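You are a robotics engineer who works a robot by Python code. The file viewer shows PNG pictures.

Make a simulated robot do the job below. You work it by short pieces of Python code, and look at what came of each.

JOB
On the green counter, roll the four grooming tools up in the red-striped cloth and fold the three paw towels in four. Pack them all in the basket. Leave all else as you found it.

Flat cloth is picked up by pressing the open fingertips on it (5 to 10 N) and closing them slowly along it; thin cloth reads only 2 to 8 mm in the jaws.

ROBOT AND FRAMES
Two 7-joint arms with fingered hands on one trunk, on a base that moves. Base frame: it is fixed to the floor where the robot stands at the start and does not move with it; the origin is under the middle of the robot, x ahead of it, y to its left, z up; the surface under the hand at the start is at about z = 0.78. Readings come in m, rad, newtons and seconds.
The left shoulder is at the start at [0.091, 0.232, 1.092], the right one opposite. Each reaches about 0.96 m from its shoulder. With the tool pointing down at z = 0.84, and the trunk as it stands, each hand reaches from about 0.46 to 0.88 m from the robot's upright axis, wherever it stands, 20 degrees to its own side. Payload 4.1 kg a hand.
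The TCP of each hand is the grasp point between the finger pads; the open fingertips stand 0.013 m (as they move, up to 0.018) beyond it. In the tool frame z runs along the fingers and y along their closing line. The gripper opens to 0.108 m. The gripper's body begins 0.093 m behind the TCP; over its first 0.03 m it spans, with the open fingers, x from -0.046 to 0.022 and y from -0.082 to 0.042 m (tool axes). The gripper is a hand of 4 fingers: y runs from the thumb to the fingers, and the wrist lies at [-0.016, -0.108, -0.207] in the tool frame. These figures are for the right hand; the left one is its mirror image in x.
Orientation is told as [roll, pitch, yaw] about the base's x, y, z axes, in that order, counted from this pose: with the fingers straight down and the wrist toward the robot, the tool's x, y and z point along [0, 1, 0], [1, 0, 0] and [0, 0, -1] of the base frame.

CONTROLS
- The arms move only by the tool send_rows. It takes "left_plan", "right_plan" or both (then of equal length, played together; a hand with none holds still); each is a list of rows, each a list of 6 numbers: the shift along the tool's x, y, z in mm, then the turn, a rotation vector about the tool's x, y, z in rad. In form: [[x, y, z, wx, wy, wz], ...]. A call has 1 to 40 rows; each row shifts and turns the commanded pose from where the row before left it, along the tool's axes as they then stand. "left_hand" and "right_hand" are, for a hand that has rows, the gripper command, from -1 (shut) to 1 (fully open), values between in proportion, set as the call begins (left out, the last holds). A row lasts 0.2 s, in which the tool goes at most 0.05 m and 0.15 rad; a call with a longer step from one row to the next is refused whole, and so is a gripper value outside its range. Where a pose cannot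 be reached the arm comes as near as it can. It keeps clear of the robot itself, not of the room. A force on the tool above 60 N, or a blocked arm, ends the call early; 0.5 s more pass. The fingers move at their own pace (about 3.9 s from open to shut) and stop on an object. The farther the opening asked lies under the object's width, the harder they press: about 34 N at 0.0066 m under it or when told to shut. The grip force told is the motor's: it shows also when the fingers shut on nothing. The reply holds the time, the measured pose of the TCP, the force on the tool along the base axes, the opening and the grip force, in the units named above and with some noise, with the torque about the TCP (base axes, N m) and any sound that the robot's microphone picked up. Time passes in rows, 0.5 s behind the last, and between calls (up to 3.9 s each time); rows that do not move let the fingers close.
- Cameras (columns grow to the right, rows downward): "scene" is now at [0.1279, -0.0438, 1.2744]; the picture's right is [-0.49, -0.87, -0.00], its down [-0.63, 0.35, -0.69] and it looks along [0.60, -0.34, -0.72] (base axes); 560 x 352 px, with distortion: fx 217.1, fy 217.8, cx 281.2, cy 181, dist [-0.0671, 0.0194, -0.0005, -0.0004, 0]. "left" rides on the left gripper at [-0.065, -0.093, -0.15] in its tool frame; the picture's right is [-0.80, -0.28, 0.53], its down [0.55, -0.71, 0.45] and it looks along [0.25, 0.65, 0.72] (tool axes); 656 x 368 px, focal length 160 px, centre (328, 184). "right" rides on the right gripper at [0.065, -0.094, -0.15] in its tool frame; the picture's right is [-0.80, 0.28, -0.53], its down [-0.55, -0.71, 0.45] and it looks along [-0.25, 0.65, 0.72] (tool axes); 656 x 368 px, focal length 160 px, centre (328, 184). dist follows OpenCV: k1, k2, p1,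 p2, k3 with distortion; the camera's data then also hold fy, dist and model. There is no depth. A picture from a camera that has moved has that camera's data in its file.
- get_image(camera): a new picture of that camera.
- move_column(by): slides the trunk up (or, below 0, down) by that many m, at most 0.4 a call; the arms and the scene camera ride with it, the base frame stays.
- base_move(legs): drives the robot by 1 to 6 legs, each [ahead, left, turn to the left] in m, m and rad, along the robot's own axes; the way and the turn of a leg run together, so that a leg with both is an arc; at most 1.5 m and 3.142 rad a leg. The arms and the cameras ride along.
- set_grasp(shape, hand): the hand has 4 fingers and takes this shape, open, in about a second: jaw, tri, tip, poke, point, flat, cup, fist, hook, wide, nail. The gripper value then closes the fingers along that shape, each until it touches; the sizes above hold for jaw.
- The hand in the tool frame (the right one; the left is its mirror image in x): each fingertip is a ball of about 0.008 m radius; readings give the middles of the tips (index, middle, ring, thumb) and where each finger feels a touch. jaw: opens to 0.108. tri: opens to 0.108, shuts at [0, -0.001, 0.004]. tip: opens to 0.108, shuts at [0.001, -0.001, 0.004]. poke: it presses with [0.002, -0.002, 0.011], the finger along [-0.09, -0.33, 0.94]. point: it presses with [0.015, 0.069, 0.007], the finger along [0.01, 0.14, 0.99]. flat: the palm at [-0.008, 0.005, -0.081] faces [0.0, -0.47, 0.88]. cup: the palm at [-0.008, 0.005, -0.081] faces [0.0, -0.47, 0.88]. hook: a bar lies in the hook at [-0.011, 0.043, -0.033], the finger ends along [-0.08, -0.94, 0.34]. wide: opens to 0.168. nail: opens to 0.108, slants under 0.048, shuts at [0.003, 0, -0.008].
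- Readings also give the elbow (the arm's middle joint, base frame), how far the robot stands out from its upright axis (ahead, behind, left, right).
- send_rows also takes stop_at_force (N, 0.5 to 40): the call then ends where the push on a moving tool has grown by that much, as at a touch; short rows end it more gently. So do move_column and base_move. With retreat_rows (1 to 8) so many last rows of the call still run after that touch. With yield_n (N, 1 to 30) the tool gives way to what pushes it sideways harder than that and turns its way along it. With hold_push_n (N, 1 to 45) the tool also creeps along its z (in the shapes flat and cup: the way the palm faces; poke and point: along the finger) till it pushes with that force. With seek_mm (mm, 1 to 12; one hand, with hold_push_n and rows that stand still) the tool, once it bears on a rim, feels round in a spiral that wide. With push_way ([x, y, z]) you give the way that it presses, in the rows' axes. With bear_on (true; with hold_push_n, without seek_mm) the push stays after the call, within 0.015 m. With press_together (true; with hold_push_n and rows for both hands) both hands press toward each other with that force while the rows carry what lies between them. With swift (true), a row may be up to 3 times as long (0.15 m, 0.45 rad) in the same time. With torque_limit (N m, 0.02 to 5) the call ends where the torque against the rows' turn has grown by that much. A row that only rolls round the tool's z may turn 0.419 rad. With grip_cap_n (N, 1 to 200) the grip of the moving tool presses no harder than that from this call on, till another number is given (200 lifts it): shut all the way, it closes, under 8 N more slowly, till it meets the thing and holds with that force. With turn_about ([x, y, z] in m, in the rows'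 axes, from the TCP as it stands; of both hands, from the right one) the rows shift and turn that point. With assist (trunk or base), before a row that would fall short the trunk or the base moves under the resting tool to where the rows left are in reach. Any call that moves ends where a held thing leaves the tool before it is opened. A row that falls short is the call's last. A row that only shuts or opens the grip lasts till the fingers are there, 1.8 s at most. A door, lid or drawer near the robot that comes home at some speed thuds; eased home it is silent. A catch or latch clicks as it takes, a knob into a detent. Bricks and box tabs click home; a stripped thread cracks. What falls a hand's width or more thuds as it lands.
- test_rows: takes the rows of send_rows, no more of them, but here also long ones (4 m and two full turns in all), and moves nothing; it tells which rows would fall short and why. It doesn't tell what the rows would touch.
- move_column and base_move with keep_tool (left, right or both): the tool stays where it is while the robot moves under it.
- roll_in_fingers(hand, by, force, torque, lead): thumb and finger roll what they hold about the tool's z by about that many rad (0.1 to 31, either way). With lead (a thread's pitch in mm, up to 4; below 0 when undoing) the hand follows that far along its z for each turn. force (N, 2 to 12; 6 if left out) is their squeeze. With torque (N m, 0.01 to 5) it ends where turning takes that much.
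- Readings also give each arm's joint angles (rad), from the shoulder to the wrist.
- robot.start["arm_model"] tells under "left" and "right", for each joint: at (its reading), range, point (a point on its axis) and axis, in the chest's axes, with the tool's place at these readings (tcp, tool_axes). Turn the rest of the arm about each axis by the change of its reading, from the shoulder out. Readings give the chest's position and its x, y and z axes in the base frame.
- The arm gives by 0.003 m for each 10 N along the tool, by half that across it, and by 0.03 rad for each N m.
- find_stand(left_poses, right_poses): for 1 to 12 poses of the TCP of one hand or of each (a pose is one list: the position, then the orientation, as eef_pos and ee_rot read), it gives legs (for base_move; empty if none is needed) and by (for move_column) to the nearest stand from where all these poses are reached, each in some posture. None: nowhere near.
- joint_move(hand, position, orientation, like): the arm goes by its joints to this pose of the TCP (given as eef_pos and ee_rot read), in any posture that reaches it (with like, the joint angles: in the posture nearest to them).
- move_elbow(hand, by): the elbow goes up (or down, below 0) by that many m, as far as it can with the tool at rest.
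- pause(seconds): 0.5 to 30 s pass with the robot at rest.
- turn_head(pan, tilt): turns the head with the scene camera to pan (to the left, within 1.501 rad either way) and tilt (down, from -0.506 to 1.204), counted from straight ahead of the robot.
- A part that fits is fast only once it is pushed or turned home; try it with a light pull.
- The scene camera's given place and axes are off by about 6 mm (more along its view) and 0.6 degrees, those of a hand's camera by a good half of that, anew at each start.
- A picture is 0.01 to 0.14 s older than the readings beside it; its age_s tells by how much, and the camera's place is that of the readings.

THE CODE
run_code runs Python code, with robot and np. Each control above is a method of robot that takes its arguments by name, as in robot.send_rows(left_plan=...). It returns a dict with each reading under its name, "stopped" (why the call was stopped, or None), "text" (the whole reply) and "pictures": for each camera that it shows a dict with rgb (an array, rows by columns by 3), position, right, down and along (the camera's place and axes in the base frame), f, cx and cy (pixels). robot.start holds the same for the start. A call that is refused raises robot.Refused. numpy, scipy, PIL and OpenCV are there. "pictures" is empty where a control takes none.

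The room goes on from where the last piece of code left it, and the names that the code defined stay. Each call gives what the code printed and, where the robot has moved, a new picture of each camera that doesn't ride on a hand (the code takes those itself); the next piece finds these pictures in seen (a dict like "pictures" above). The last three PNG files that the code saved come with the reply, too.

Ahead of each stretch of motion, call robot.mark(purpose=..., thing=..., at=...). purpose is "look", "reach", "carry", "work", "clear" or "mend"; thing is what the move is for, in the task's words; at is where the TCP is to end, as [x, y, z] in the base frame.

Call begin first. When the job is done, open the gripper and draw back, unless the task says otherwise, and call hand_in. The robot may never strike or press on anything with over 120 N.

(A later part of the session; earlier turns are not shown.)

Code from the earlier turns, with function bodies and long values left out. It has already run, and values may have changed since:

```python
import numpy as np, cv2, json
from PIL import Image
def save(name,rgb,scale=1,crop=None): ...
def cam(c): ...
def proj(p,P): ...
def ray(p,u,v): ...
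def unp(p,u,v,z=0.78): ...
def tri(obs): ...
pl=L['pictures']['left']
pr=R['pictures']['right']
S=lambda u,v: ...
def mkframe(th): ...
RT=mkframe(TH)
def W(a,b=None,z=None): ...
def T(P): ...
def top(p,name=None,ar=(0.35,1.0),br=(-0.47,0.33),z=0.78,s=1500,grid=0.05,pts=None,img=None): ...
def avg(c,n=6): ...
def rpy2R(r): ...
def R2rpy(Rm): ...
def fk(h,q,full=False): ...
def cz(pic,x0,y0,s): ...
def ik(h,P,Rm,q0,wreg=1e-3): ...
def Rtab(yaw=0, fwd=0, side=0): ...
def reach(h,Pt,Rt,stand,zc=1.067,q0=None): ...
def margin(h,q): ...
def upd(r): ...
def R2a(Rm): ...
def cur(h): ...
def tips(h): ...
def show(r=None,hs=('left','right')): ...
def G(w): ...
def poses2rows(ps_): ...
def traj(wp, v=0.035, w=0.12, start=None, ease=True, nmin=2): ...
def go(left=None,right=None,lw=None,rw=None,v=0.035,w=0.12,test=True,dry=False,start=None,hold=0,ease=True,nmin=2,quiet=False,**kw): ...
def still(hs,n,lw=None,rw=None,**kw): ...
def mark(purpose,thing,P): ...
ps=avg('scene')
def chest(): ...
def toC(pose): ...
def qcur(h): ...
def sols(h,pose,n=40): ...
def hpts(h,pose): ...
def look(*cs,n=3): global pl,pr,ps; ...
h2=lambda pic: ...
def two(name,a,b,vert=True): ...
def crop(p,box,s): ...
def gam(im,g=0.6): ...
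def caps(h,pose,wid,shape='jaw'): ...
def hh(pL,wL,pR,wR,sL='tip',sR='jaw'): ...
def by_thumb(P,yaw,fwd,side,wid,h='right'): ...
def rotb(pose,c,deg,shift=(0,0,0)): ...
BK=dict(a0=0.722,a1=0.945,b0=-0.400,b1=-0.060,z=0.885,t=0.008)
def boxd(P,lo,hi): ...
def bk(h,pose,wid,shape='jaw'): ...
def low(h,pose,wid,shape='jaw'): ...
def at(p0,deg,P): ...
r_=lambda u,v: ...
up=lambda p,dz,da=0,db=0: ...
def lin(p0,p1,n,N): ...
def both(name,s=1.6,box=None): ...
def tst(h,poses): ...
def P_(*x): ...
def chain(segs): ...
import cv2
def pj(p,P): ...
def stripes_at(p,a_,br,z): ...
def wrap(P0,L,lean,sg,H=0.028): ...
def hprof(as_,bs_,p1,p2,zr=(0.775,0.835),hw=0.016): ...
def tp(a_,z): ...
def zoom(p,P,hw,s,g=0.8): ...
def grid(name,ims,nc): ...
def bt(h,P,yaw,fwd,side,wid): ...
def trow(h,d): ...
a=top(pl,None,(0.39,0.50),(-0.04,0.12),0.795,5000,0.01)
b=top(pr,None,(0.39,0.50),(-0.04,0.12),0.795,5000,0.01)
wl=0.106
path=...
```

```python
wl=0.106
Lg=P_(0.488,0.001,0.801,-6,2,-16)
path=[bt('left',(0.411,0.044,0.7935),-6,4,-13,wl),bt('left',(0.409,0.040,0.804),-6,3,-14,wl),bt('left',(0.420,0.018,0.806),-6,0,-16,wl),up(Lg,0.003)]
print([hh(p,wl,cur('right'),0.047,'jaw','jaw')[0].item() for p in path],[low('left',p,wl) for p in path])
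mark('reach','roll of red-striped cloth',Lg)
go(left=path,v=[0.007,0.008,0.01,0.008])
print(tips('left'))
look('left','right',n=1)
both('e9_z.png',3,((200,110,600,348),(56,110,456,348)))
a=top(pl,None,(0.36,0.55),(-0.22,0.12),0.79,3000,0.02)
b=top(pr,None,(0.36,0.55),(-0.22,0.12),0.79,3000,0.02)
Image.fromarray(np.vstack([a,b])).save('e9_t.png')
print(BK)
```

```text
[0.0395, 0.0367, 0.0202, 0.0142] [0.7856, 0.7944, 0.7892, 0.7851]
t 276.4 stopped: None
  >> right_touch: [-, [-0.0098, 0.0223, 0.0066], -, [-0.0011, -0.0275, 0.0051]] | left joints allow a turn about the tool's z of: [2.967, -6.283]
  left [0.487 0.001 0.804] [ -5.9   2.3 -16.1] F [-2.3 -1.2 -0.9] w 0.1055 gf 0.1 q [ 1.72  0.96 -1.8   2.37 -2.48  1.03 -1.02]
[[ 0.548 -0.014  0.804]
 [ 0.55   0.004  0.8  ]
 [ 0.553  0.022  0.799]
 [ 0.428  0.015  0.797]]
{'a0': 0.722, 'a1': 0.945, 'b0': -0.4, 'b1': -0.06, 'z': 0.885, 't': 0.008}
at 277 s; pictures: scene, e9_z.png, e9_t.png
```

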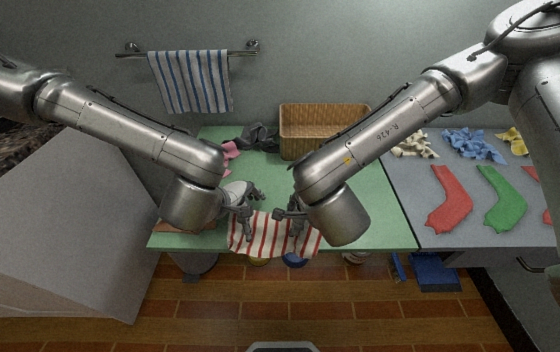

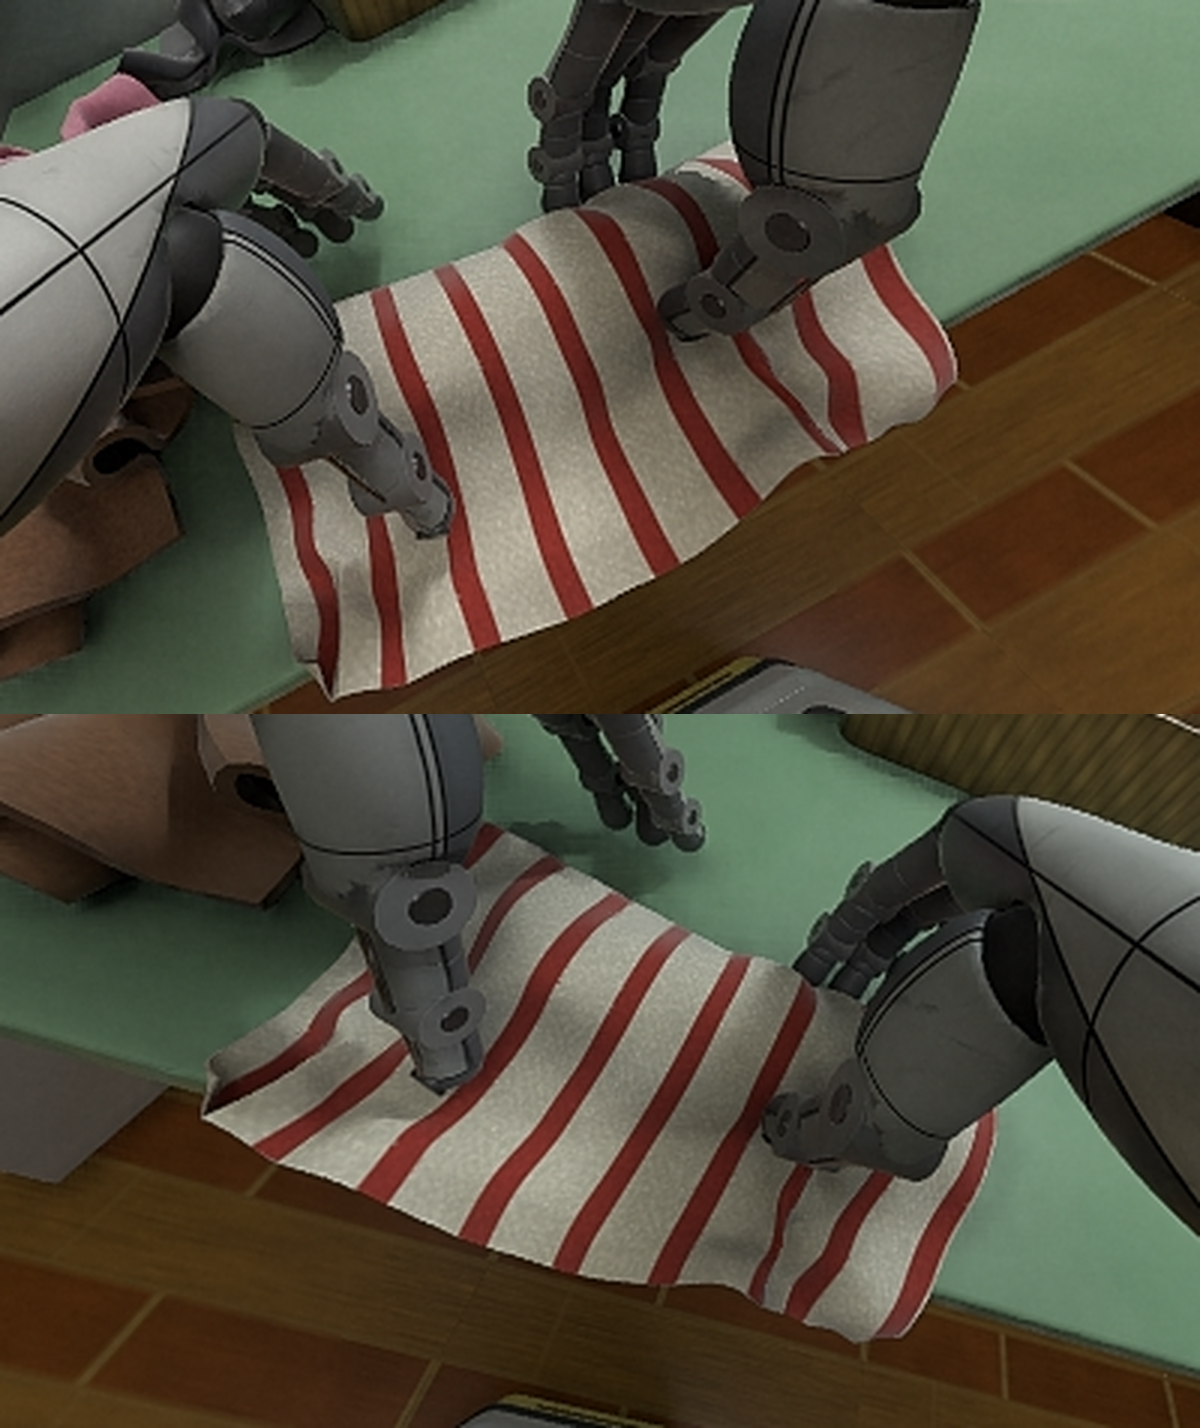

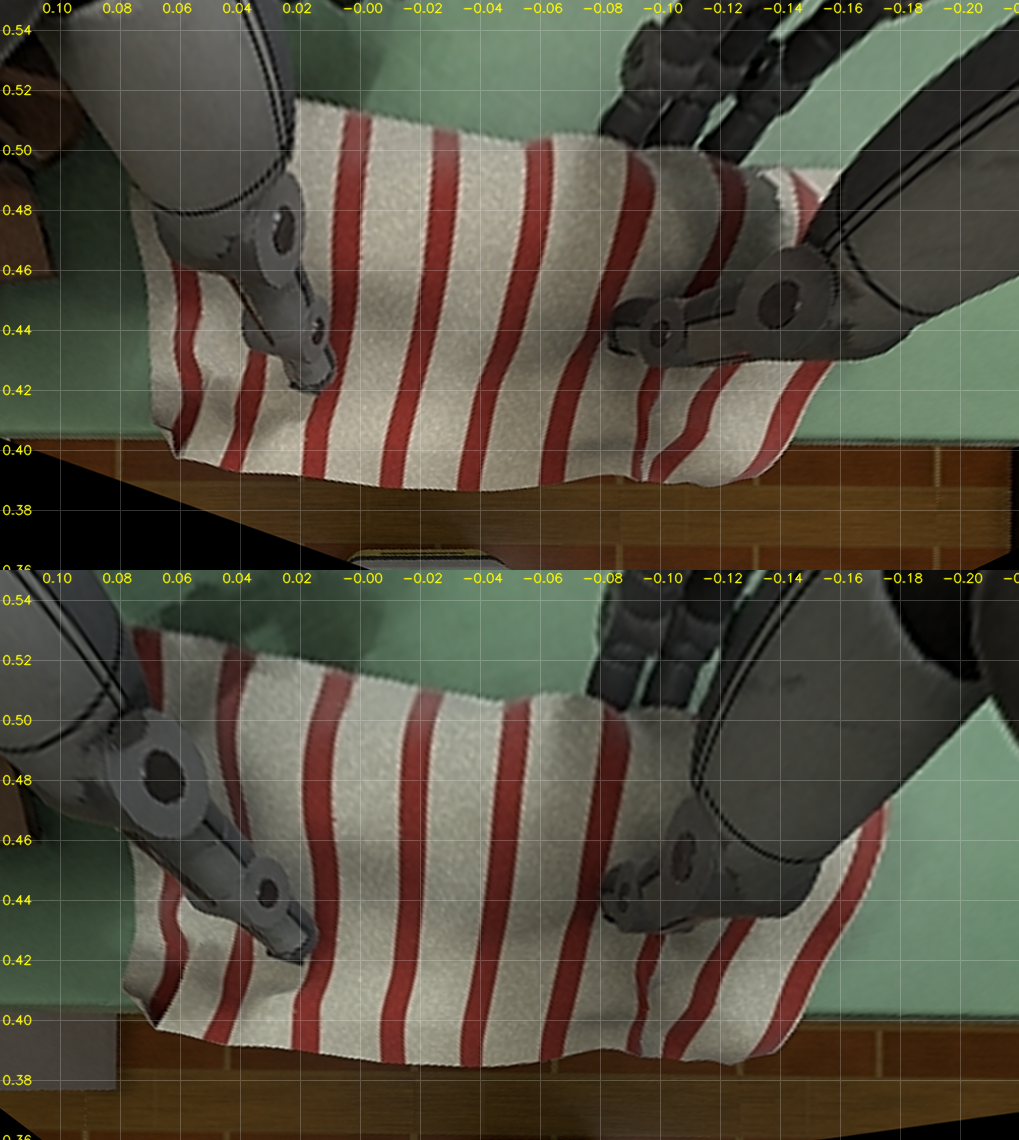

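```python
Lg=P_(0.479,-0.007,0.802,-6,3,-19); Rg=cur('right')
def M_(p): 
    m=np.eye(4); m[:3,:3]=Rtab(*p[3:]); m[:3,3]=p[:3]; return m
def unM(m): return np.r_[m[:3,3],R2a(m[:3,:3])]
def rigid(Lg,Rg,C0,Cs):
    # C0, Cs: poses of a frame carried by both hands
    inv=np.linalg.inv(M_(C0))
    return [unM(M_(c)@inv@M_(Lg)) for c in Cs],[unM(M_(c)@inv@M_(Rg)) for c in Cs]
C0=P_(0.475,-0.052,0.797,-6,0,0)
Cs=[P_(0.478,-0.052,0.84,-6,0,0),P_(0.53,-0.08,0.93,-5,0,0),P_(0.70,-0.19,0.975,-2,5,0),P_(0.85,-0.23,0.94,0,12,0),P_(0.885,-0.23,0.865,0,14,0)]
Cs2=[P_(0.868,-0.23,0.84,0,10,0),P_(0.852,-0.23,0.808,0,4,0),P_(0.878,-0.23,0.807,0,3,0)]
L1_,R1_=rigid(Lg,Rg,C0,Cs);L2_,R2_=rigid(Lg,Rg,C0,Cs2)
t,o=chain([dict(left=[Lg]),dict(left=L1_,right=R1_),dict(left=L2_,right=R2_,v=0.02)]); print(t)
print(hh(Lg,0.05,Rg,0.047,'jaw','jaw'))
for k in o[1:]:
    print([(bk('left',a,0.045),bk('right',b,0.047)) for a,b in zip(k['left'],k['right'])][-7:])
print(bk('left',L2_[-1],0.065),bk('right',R2_[-1],0.065))
print(np.array(L1_+L2_).round(3));print(np.array(R1_+R2_).round(3))
```

```text
21 every row is in reach
(np.float64(0.0144), np.int64(17), np.int64(17))
[(0.077, 0.0787), (0.0758, 0.0785), (0.07, 0.0718), (0.0795, 0.0806), (0.0674, 0.068), (0.0333, 0.0335), (0.0102, 0.009)]
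[(0.0102, 0.009), (0.0162, 0.0142), (0.0227, 0.02), (0.0302, 0.0274), (0.0285, 0.0256), (0.0051, 0.0022)]
-0.0049 -0.0068
[[  0.482  -0.007   0.845  -6.      3.    -19.   ]
 [  0.533  -0.035   0.935  -5.      3.    -19.   ]
 [  0.7    -0.145   0.98   -2.      8.    -19.   ]
 [  0.848  -0.185   0.945  -0.     15.    -19.   ]
 [  0.883  -0.185   0.87   -0.     17.    -19.   ]
 [  0.866  -0.185   0.845   0.     13.    -19.   ]
 [  0.851  -0.185   0.813   0.      7.    -19.   ]
 [  0.877  -0.185   0.812  -0.      6.    -19.   ]]
[[ 0.474 -0.09   0.846 -6.016  0.974 16.1  ]
 [ 0.527 -0.118  0.936 -5.016  0.974 16.1  ]
 [ 0.698 -0.228  0.981 -2.016  5.974 16.102]
 [ 0.849 -0.268  0.946 -0.016 12.974 16.104]
 [ 0.884 -0.268  0.871 -0.017 14.974 16.104]
 [ 0.867 -0.268  0.846 -0.016 10.974 16.103]
 [ 0.852 -0.268  0.814 -0.016  4.974 16.101]
 [ 0.878 -0.268  0.813 -0.016  3.974 16.101]]
at 277 s; pictures: scene
```

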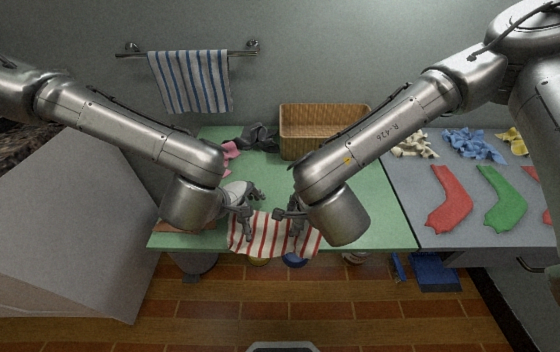

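```python
mark('reach','roll of red-striped cloth',Lg)
rows,_=traj({'left':[P_(0.485,-0.003,0.803,-6,2.5,-17.5),Lg]},0.002,0.02,None,False,2)
n=len(rows['left']); N=max(n,13)
r=upd(robot.send_rows(left_plan=rows['left']+[[0.]*6]*(N-n),right_plan=[[0.]*6]*N,left_hand=G(0.028),right_hand=G(0.032),grip_cap_n=12)); show(r)
print(tips('left'),tips('right'))
look('left','right',n=1)
both('f0_z.png',3,((200,110,600,348),(56,110,456,348)))
```

```text
t 279.7 stopped: None
  >> left_mean force: [-0.54, 0.67, 3.73] | left_touch: [-, [0.0098, 0.0215, 0.0077], [0.0282, 0.0222, 0.0014], [0.0036, -0.0271, 0.0061]] | right_mean force: [-0.05, -1.19, 7.5] | right_touch: [-, [-0.0106, 0.0229, 0.0069], -, [-0.0018, -0.0271, 0.0048]] | left joints allow a turn about the tool's z of: [2.793, -6.283] | right joints allow a turn about the tool's z of: [4.712, -3.142]
  left [ 0.479 -0.007  0.804] [ -6.    2.9 -18.7] F [-0.6  0.2  3.4] w 0.04 gf 5.2 q [ 1.68  0.96 -1.77  2.4  -2.52  1.04 -0.97]
  right [ 0.471 -0.09   0.804] [-5.9  1.  16.1] F [-0.1 -1.1  7. ] w 0.0443 gf 4.4 q [ 1.78  0.7  -1.77  2.34 -2.37  1.29 -0.7 ]
[[ 0.498 -0.017  0.804]
 [ 0.507 -0.002  0.797]
 [ 0.51   0.017  0.796]
 [ 0.446 -0.001  0.799]] [[ 0.499 -0.083  0.804]
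 [ 0.5   -0.1    0.799]
 [ 0.497 -0.119  0.797]
 [ 0.439 -0.089  0.801]]
at 282 s; pictures: scene, f0_z.png
```

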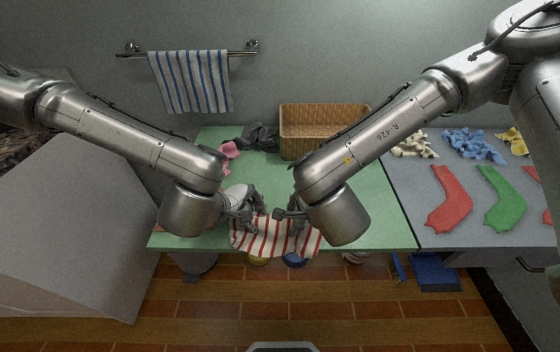

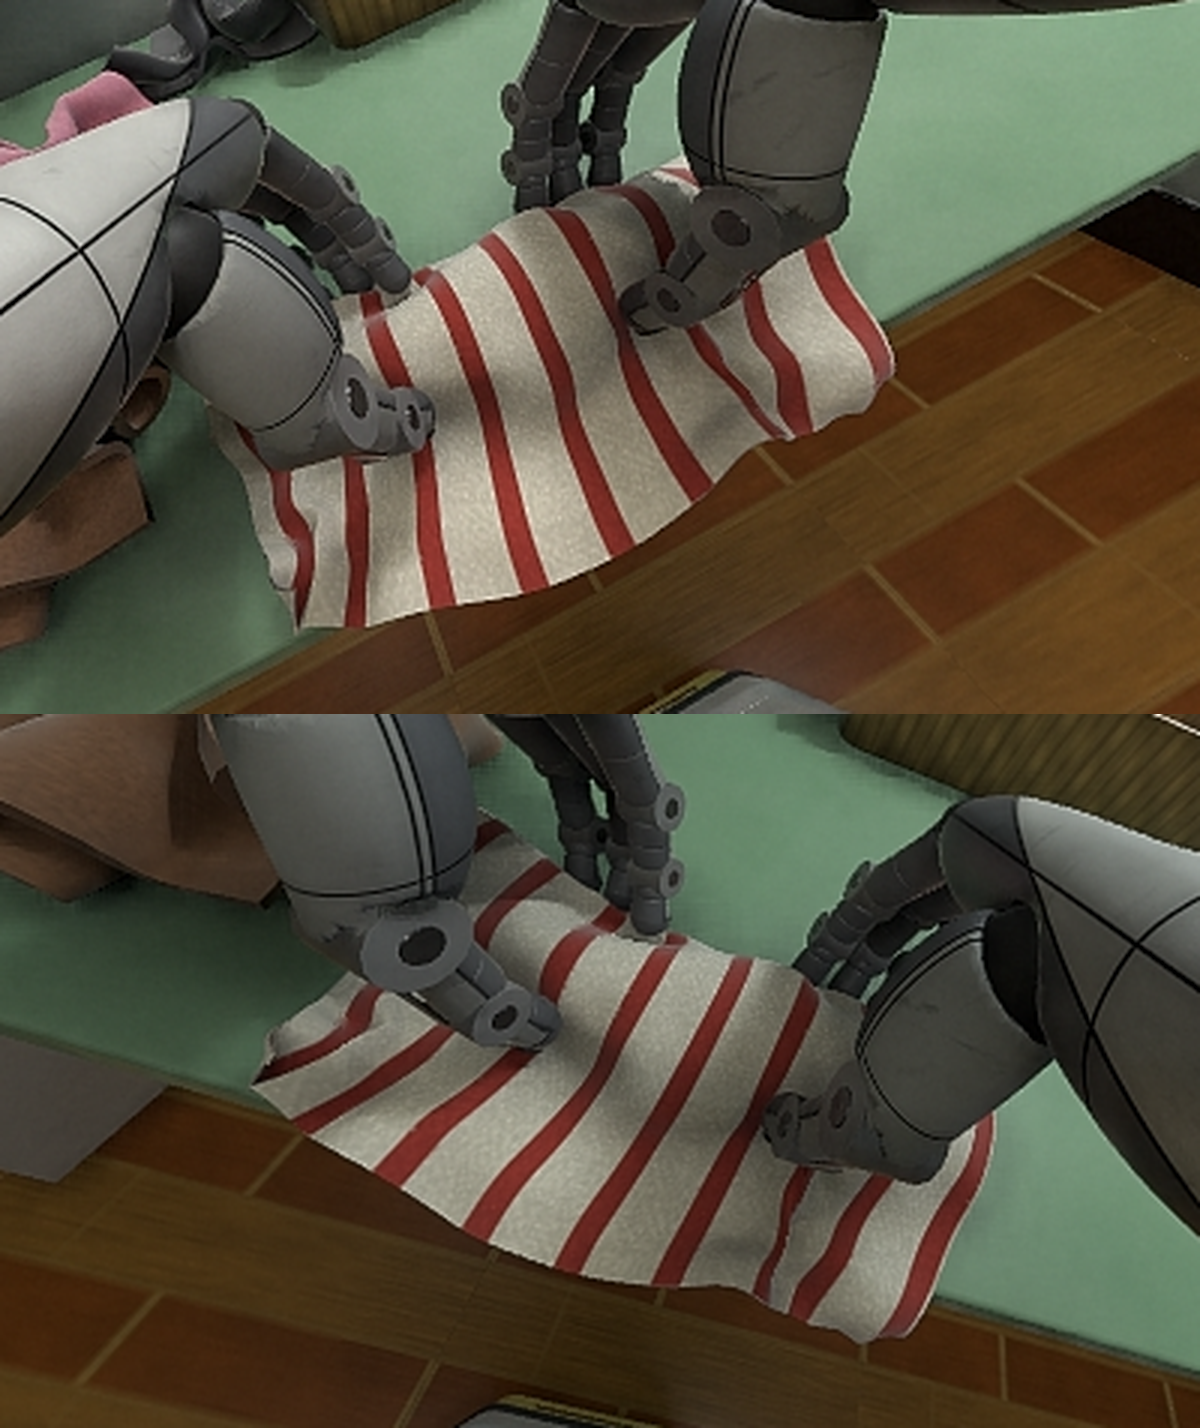

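```python
Lg=P_(0.479,-0.007,0.7975,-6,3,-18.5); Rg=P_(0.470,-0.090,0.7975,-6,2.5,16)
mark('reach','roll of red-striped cloth',Rg)
still(['left','right'],3,lw=0.060,rw=0.064)
go(left=[Lg],right=[Rg],v=0.004,ease=False,quiet=True)
r=still(['left','right'],6,lw=0,rw=0,grip_cap_n=12)
print(tips('left'),tips('right'))
look('left','right',n=1)
both('f1_z.png',3,((200,110,600,348),(56,110,456,348)))
```

```text
t 284.4 stopped: None
  >> left_mean force: [-1.52, -0.97, -0.75] | right_mean force: [-0.58, 0.95, 0.78] | left joints allow a turn about the tool's z of: [2.793, -6.283] | right joints allow a turn about the tool's z of: [4.712, -3.142]
  left [ 0.479 -0.006  0.806] [ -5.9   2.8 -18.7] F [-1.1 -1.8 -1.2] w 0.0598 gf 0.0 q [ 1.69  0.96 -1.77  2.4  -2.52  1.04 -0.97]
  right [ 0.471 -0.09   0.805] [-6.   1.  16.1] F [-1.   0.6  0.2] w 0.0652 gf 0.0 q [ 1.78  0.7  -1.76  2.34 -2.36  1.3  -0.7 ]
t 289.9 stopped: None
  >> left_mean force: [0.49, -0.23, 9.82] | left_touch: [[-0.0071, 0.0, 0.0088], [0.0146, 0.007, 0.0147], [0.0265, 0.0019, 0.0003], [0.0064, -0.0397, 0.0104]] | right_mean force: [1.1, -0.61, 9.55] | right_touch: [[0.0104, 0.0024, 0.0074], [-0.0115, 0.004, 0.0085], [-0.0301, 0.0061, 0.0065], [-0.002, -0.034, -0.0044]] | left joints allow a turn about the tool's z of: [2.793, -5.236] | right joints allow a turn about the tool's z of: [4.712, -3.142]
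  left [ 0.48  -0.008  0.8  ] [ -6.3   2.8 -18.6] F [ 0.3  1.3 13.4] w 0.0126 gf 12.5 q [ 1.67  0.95 -1.77  2.39 -2.53  1.04 -0.98]
  right [ 0.471 -0.091  0.797] [-5.7  3.3 15.9] F [ 1.4 -2.5 10. ] w 0.0173 gf 11.6 q [ 1.76  0.67 -1.78  2.35 -2.42  1.35 -0.67]
[[ 0.481 -0.018  0.798]
 [ 0.491 -0.003  0.791]
 [ 0.489  0.016  0.789]
 [ 0.444 -0.001  0.793]] [[ 0.48  -0.08   0.794]
 [ 0.477 -0.099  0.789]
 [ 0.476 -0.118  0.79 ]
 [ 0.433 -0.09   0.79 ]]
at 292 s; pictures: scene, f1_z.png
```

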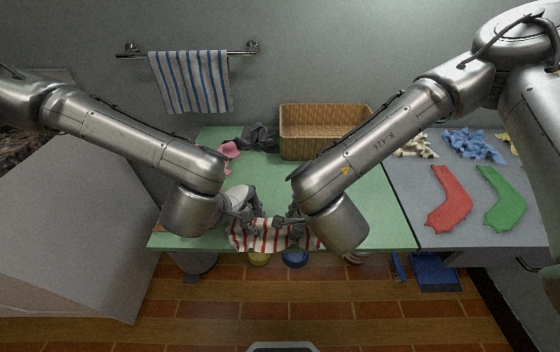

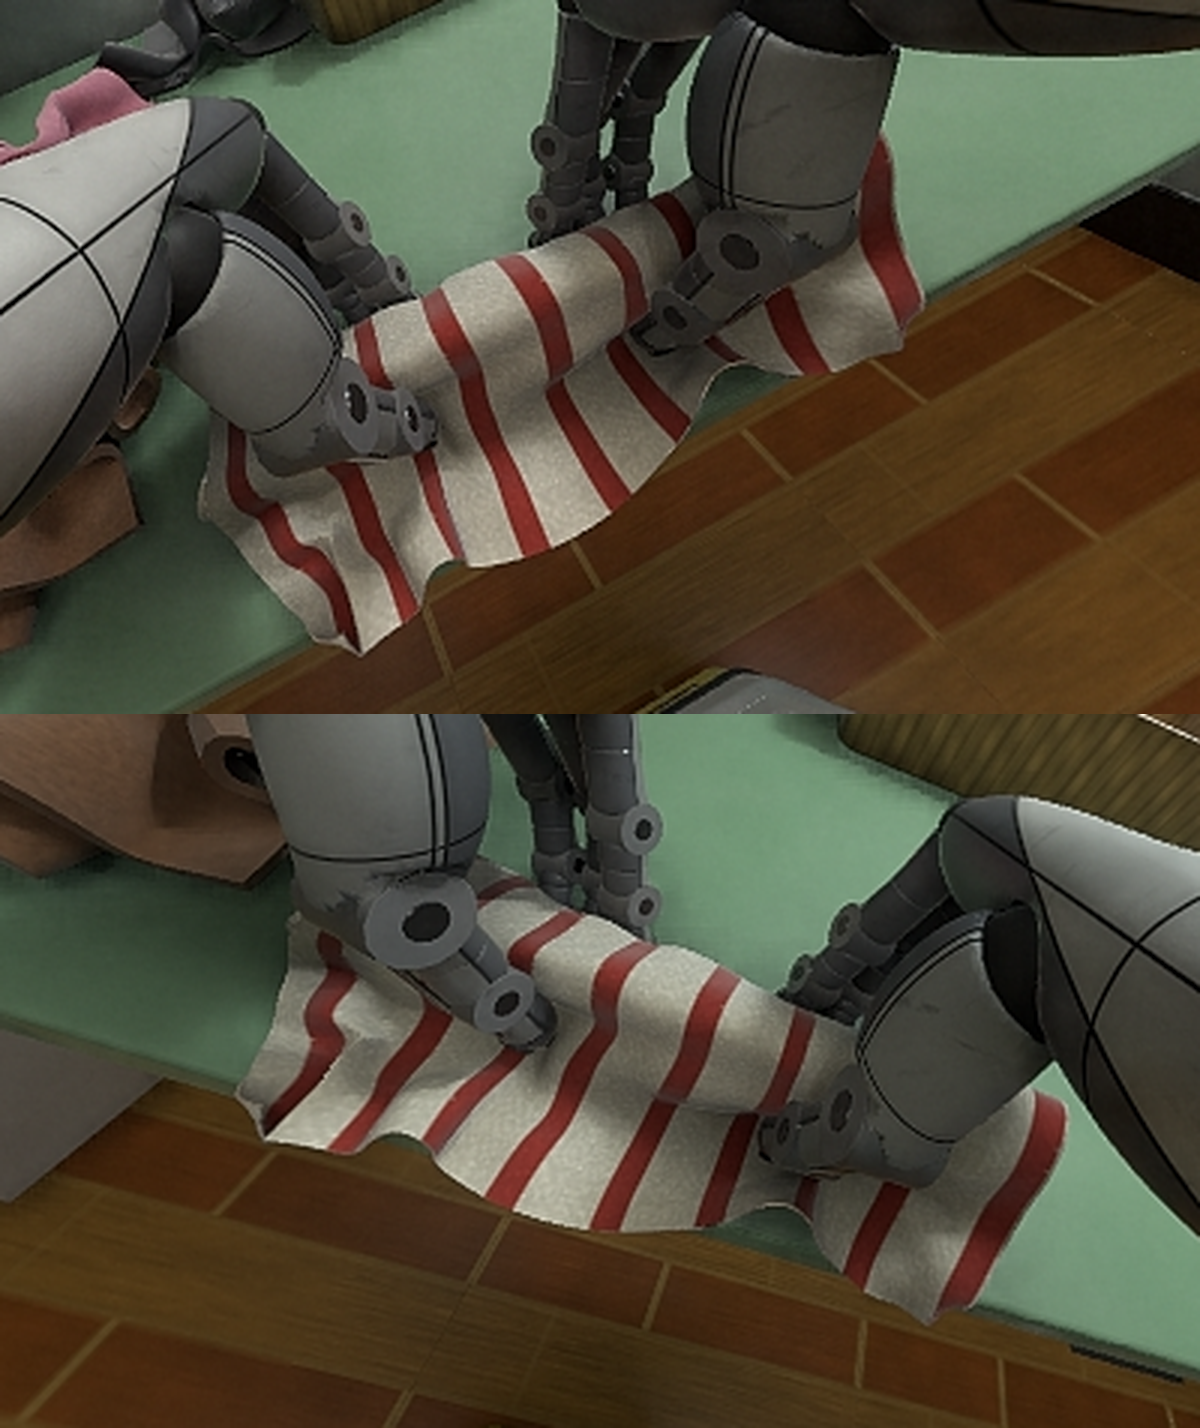

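```python
Lg=cur('left');Rg=cur('right'); Lg[2]-=0.001; Rg[2]-=0.001
C0=P_(0.465,-0.05,0.797,-6,0,0)
Cs=[P_(0.468,-0.05,0.82,-6,0,0),P_(0.50,-0.06,0.885,-5,0,0)]
La,Ra=rigid(Lg,Rg,C0,Cs)
mark('carry','roll of red-striped cloth',Ra[-1])
go(left=La,right=Ra,v=[0.008,0.018])
print(tips('left'),tips('right'))
look('left','right','scene',n=1)
both('f2_z.png',3,((200,110,600,348),(56,110,456,348)))
save('f2_s.png',ps['rgb'],6,(200,140,380,270))
```

```text
t 295.2 stopped: None
  >> left_touch: [[-0.0111, 0.0, 0.0018], [0.009, -0.0017, -0.0004], -, [0.0036, -0.0306, 0.0009]] | right_touch: [[0.0115, 0.0007, 0.0032], [-0.0099, -0.0015, 0.0038], -, [-0.0001, -0.0302, -0.0165]] | left joints allow a turn about the tool's z of: [2.967, -6.283] | right joints allow a turn about the tool's z of: [6.283, -3.142]
  left [ 0.513 -0.018  0.881] [ -5.5   2.7 -18.4] F [-2.6  2.3 -2.3] w 0.0054 gf 11.8 q [ 1.88  1.02 -1.76  2.29 -2.23  0.91 -1.14]
  right [ 0.507 -0.102  0.879] [-5.2  2.7 15.8] F [-1.1 -2.5 -0.1] w 0.0104 gf 12.0 q [ 1.93  0.86 -1.74  2.29 -2.18  1.16 -0.89]
[[ 0.517 -0.029  0.88 ]
 [ 0.515 -0.01   0.873]
 [ 0.518  0.008  0.873]
 [ 0.482 -0.014  0.875]] [[ 0.514 -0.092  0.877]
 [ 0.51  -0.111  0.871]
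 [ 0.51  -0.128  0.873]
 [ 0.476 -0.101  0.874]]
at 298 s; pictures: scene, f2_z.png, f2_s.png
```

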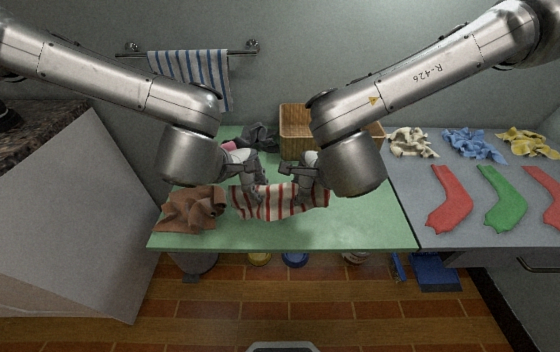

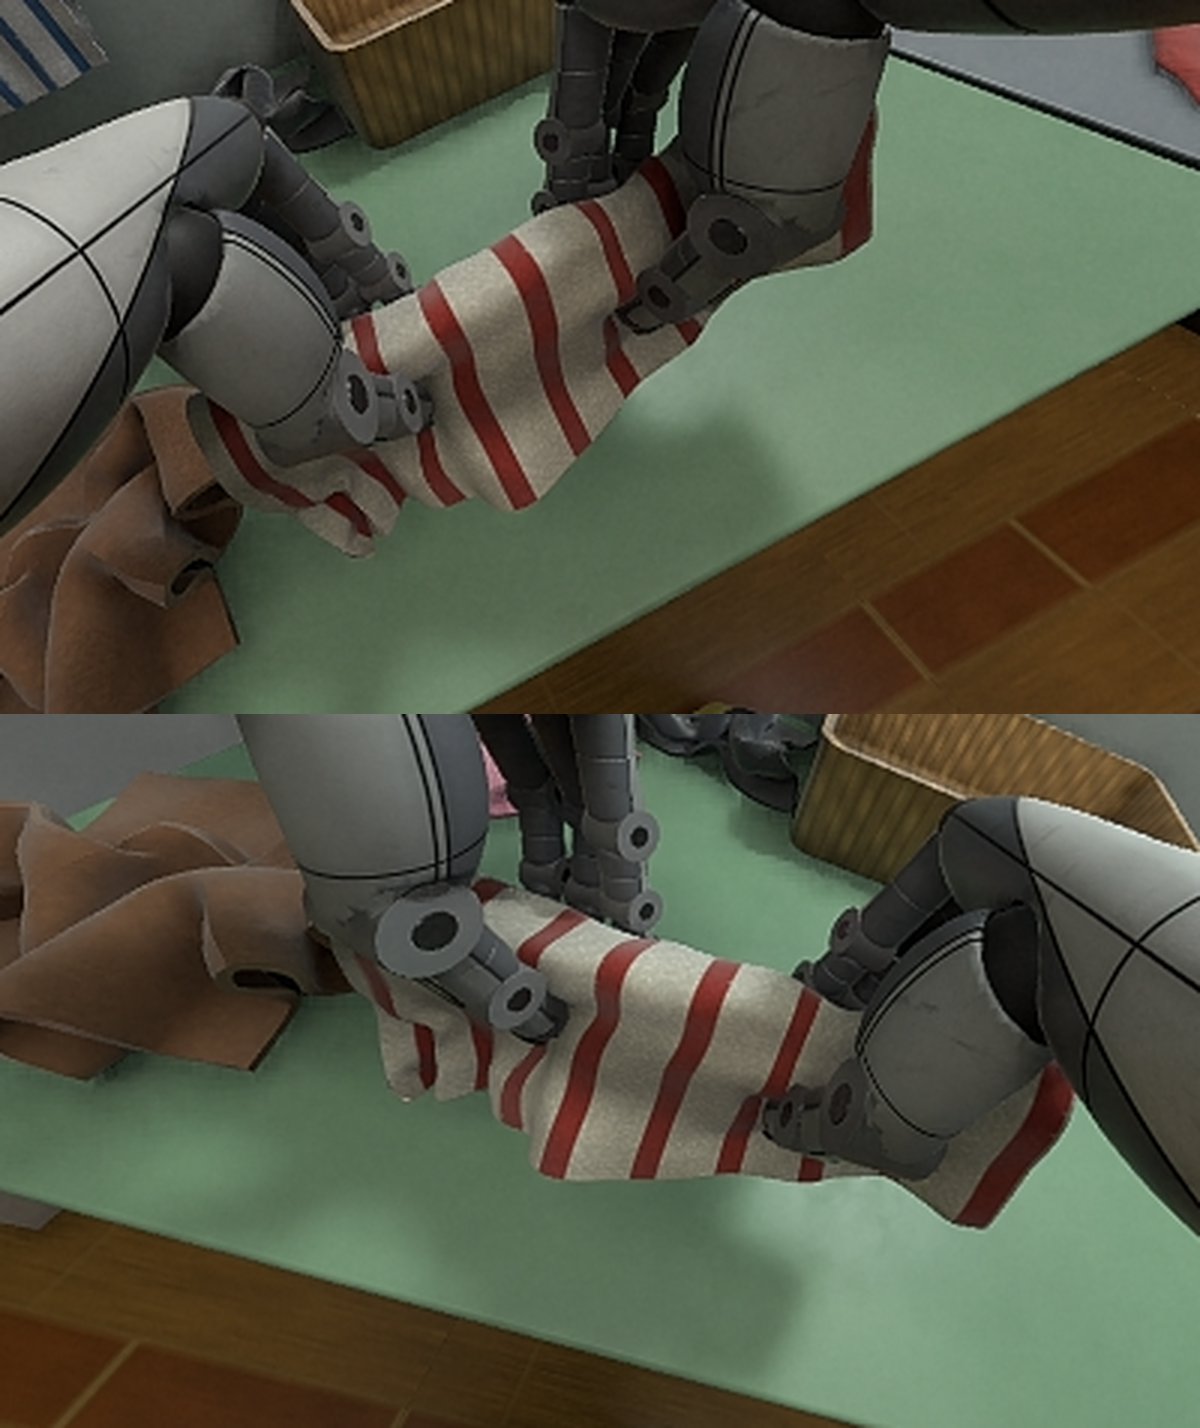

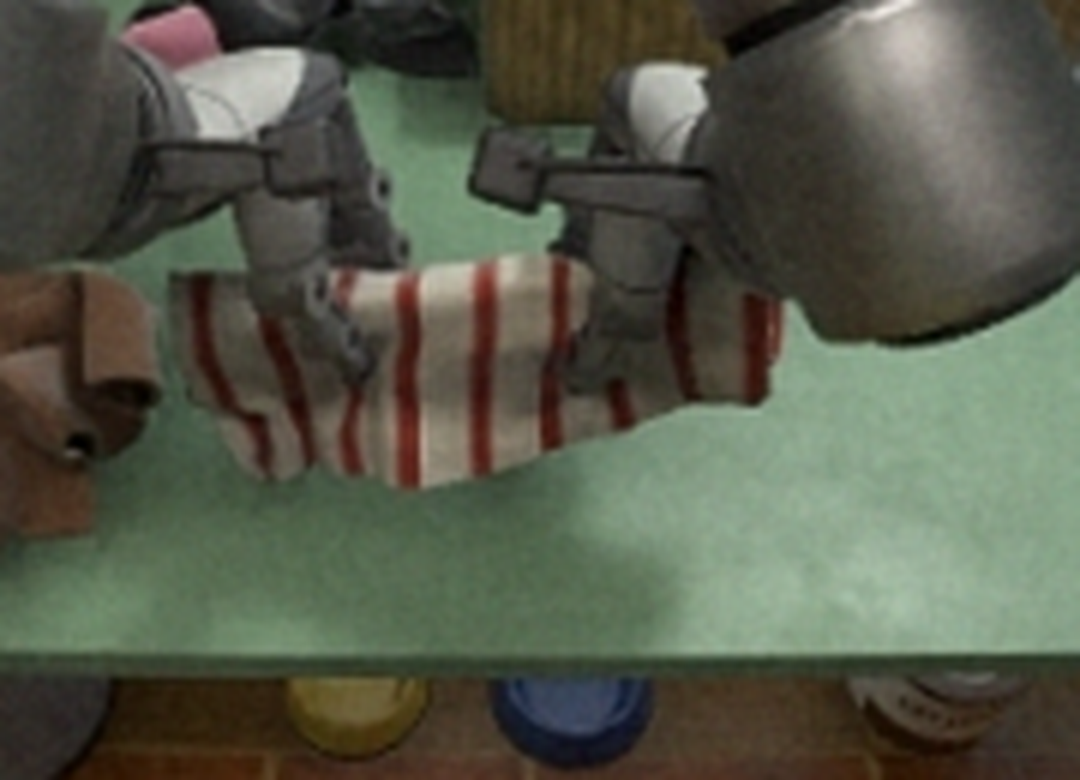

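```python
Lg=cur('left');Rg=cur('right')
C0=P_(0.497,-0.06,0.874,-4,0,0)
Cs=[P_(0.57,-0.12,0.945,-3,4,0),P_(0.72,-0.21,0.972,-1,12,0),P_(0.84,-0.23,0.945,0,20,0)]
La,Ra=rigid(Lg,Rg,C0,Cs)
Lb,Rb=rigid(Lg,Rg,C0,[P_(0.895,-0.23,0.85,0,22,0),P_(0.87,-0.23,0.802,0,22,0)])
t,o=chain([dict(left=La,right=Ra),dict(left=Lb,right=Rb,v=0.02)]); print(t)
for k in o: print([(bk('left',a,0.02),bk('right',b,0.02)) for a,b in zip(k['left'],k['right'])][-8:])
assert 'every row' in t
mark('carry','roll of red-striped cloth',Ra[-1])
go(left=La,right=Ra,v=0.033)
print(tips('left'),tips('right'))
look('left','right','scene',n=1)
both('f3_z.png',2)
save('f3_s.png',ps['rgb'],6,(230,60,420,190))
```

```text
19 every row is in reach
[(0.1162, 0.1237), (0.0963, 0.1017), (0.0815, 0.0841), (0.0769, 0.0766), (0.0808, 0.0791), (0.0794, 0.0773), (0.0893, 0.0874), (0.0835, 0.0838)]
[(0.0388, 0.0389), (0.0205, 0.0208), (0.0063, 0.0076), (0.0018, 0.0034), (0.0006, 0.0022), (0.0038, 0.0055), (0.0127, 0.0144), (0.0013, -0.0011)]
t 307.1 stopped: None
  >> left_touch: [[-0.011, 0.0003, 0.0032], [0.0093, -0.0022, -0.0001], -, [0.0041, -0.0304, 0.0008]] | right_touch: [[0.0109, 0.0011, 0.0028], [-0.0092, -0.0028, 0.0044], -, [-0.0017, -0.0313, -0.0187]] | left joints allow a turn about the tool's z of: [0.349, -1.222] | right joints allow a turn about the tool's z of: [2.094, 0.0]
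  left [ 0.851 -0.186  0.958] [ -1.3  22.8 -18. ] F [-2.5  1.8 -0.7] w 0.0054 gf 11.9 q [ 1.85  0.42 -1.72  1.02 -2.06  0.61 -1.65]
  right [ 0.852 -0.27   0.955] [-1.1 22.9 16.7] F [-0.8 -1.4 -1. ] w 0.0097 gf 12.0 q [ 1.78  1.03 -1.86  1.32 -1.92  0.34 -1.95]
[[ 0.856 -0.197  0.959]
 [ 0.855 -0.178  0.951]
 [ 0.857 -0.159  0.951]
 [ 0.824 -0.184  0.942]] [[ 0.858 -0.259  0.954]
 [ 0.859 -0.279  0.948]
 [ 0.859 -0.297  0.95 ]
 [ 0.826 -0.272  0.939]]
at 309 s; pictures: scene, f3_z.png, f3_s.png
```

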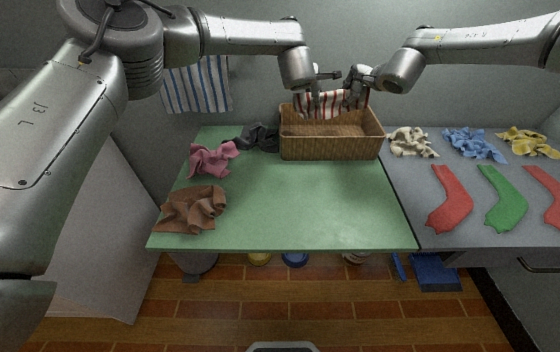

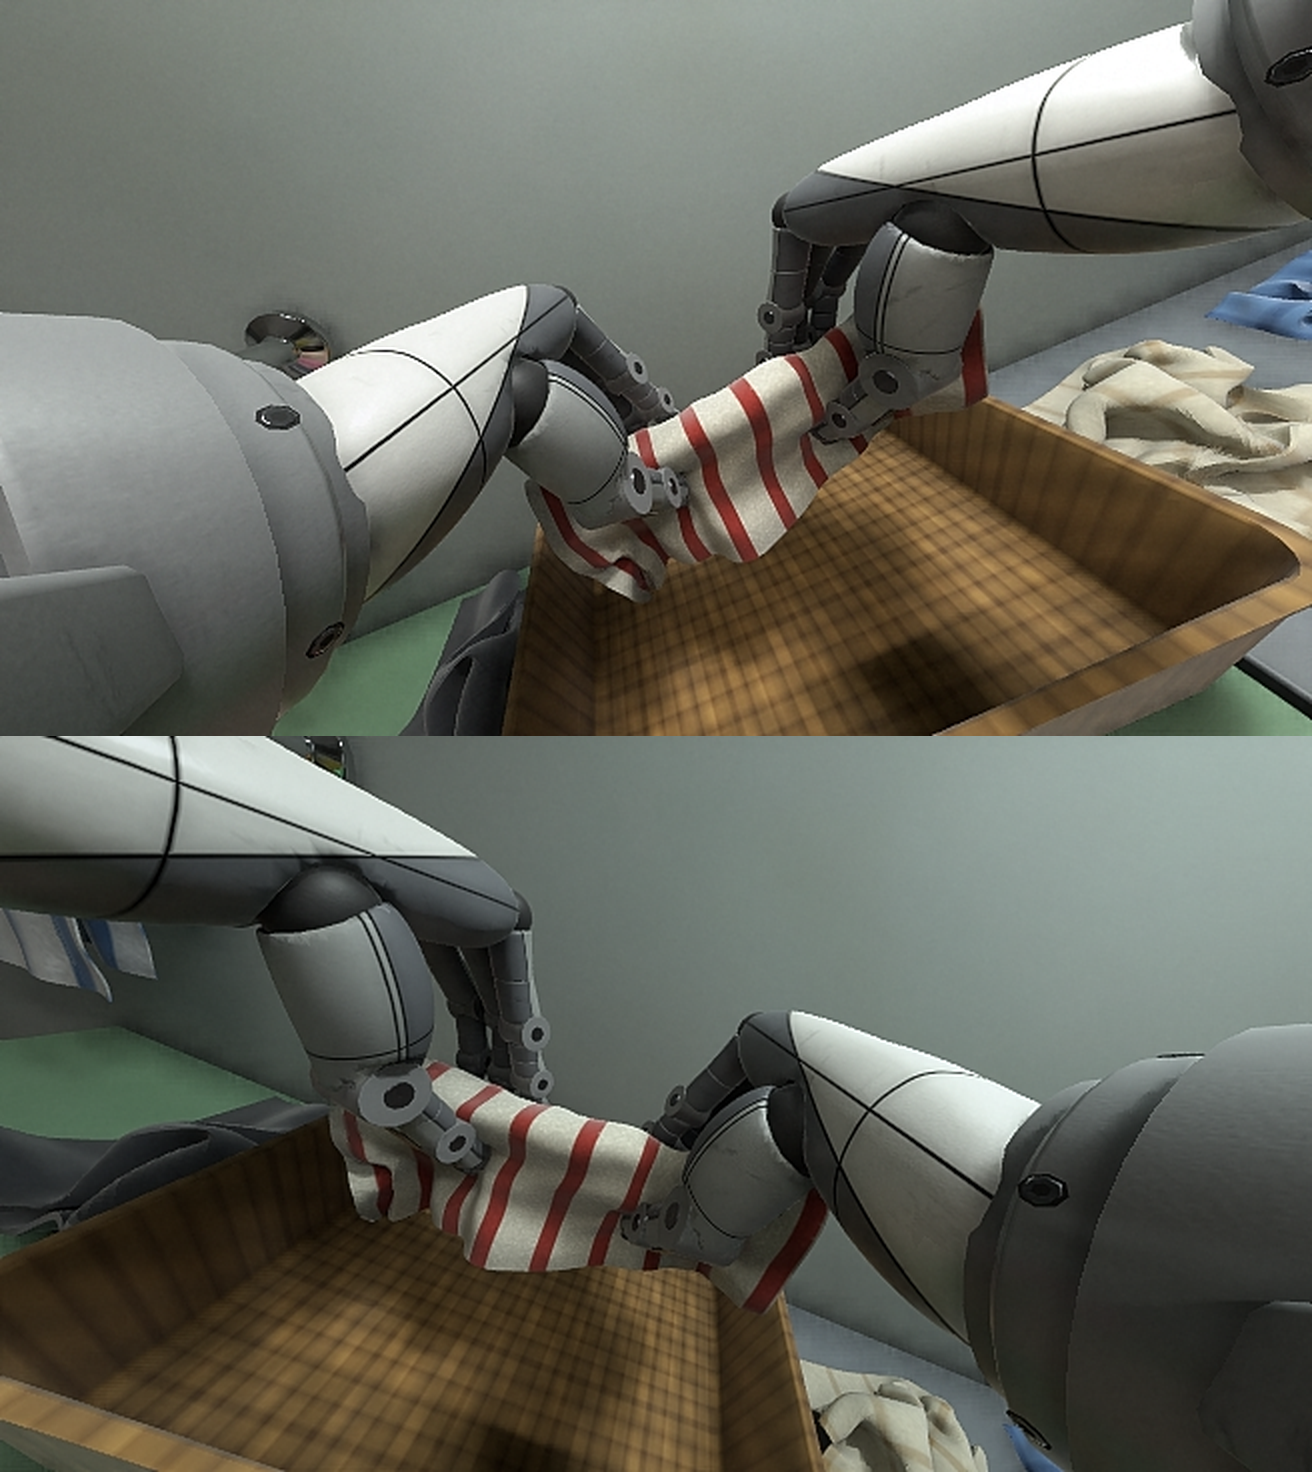

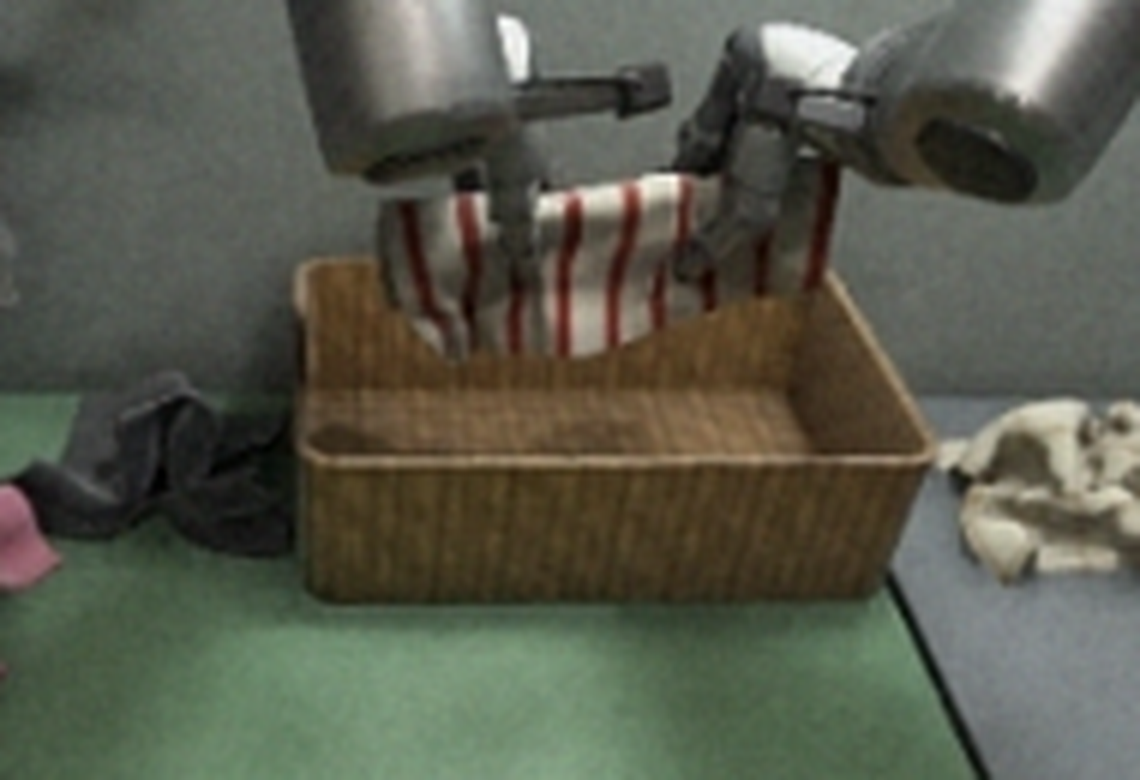

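```python
from PIL import ImageDraw
def overlay(p,polys,s,box=None):
    box=box or (0,0,p['rgb'].shape[1],p['rgb'].shape[0])
    im=gam(crop(p,box,s),0.75); d=ImageDraw.Draw(im)
    for P,c in polys:
        P=np.array(P,float); Q=np.concatenate([np.linspace(P[i],P[i+1],30) for i in range(len(P)-1)])
        ok=((Q@RT.T-np.array(p['position']))@np.array(p['along']))>0.02
        uv=(pj(p,Q)-box[:2]+0.5)*s
        for i in range(len(uv)-1):
            if ok[i] and ok[i+1]: d.line([tuple(uv[i]),tuple(uv[i+1])],fill=c,width=1)
    return im
def rect(a0,a1,b0,b1,z): return [(a0,b0,z),(a1,b0,z),(a1,b1,z),(a0,b1,z),(a0,b0,z)]
polys=[(rect(0.722,0.945,-0.40,-0.06,0.885),(0,255,255)),(rect(0.73,0.937,-0.392,-0.068,0.885),(255,255,0)),(rect(0.73,0.937,-0.392,-0.068,0.788),(255,0,255))]
grid('f4_o.png',[overlay(pl,polys,3,(230,150,656,368)),overlay(pr,polys,3,(0,150,426,368)),overlay(ps,polys,6.7,(230,80,420,175))],1)
print(T(np.array(pl['position'])),T(np.array(pr['position'])))
for z in np.arange(0.776,0.81,0.002):
    a=top(pl,None,(0.83,0.90),(-0.30,-0.16),z,1500,0).astype(float).mean(-1); b=top(pr,None,(0.83,0.90),(-0.30,-0.16),z,1500,0).astype(float).mean(-1)
    hp=lambda x:x/cv2.GaussianBlur(x,(0,0),10)-1
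    print('%.3f %.2f'%(z,np.corrcoef(hp(a).ravel(),hp(b).ravel())[0,1]),end='; ')
```

```text
[ 0.701 -0.199  1.072] [ 0.704 -0.247  1.069]
0.776 0.10; 0.778 0.12; 0.780 0.13; 0.782 0.13; 0.784 0.13; 0.786 0.14; 0.788 0.14; 0.790 0.16; 0.792 0.17; 0.794 0.18; 0.796 0.19; 0.798 0.19; 0.800 0.19; 0.802 0.18; 0.804 0.17; 0.806 0.15; 0.808 0.13; 0.810 0.11;
at 309 s; pictures: f4_o.png
```

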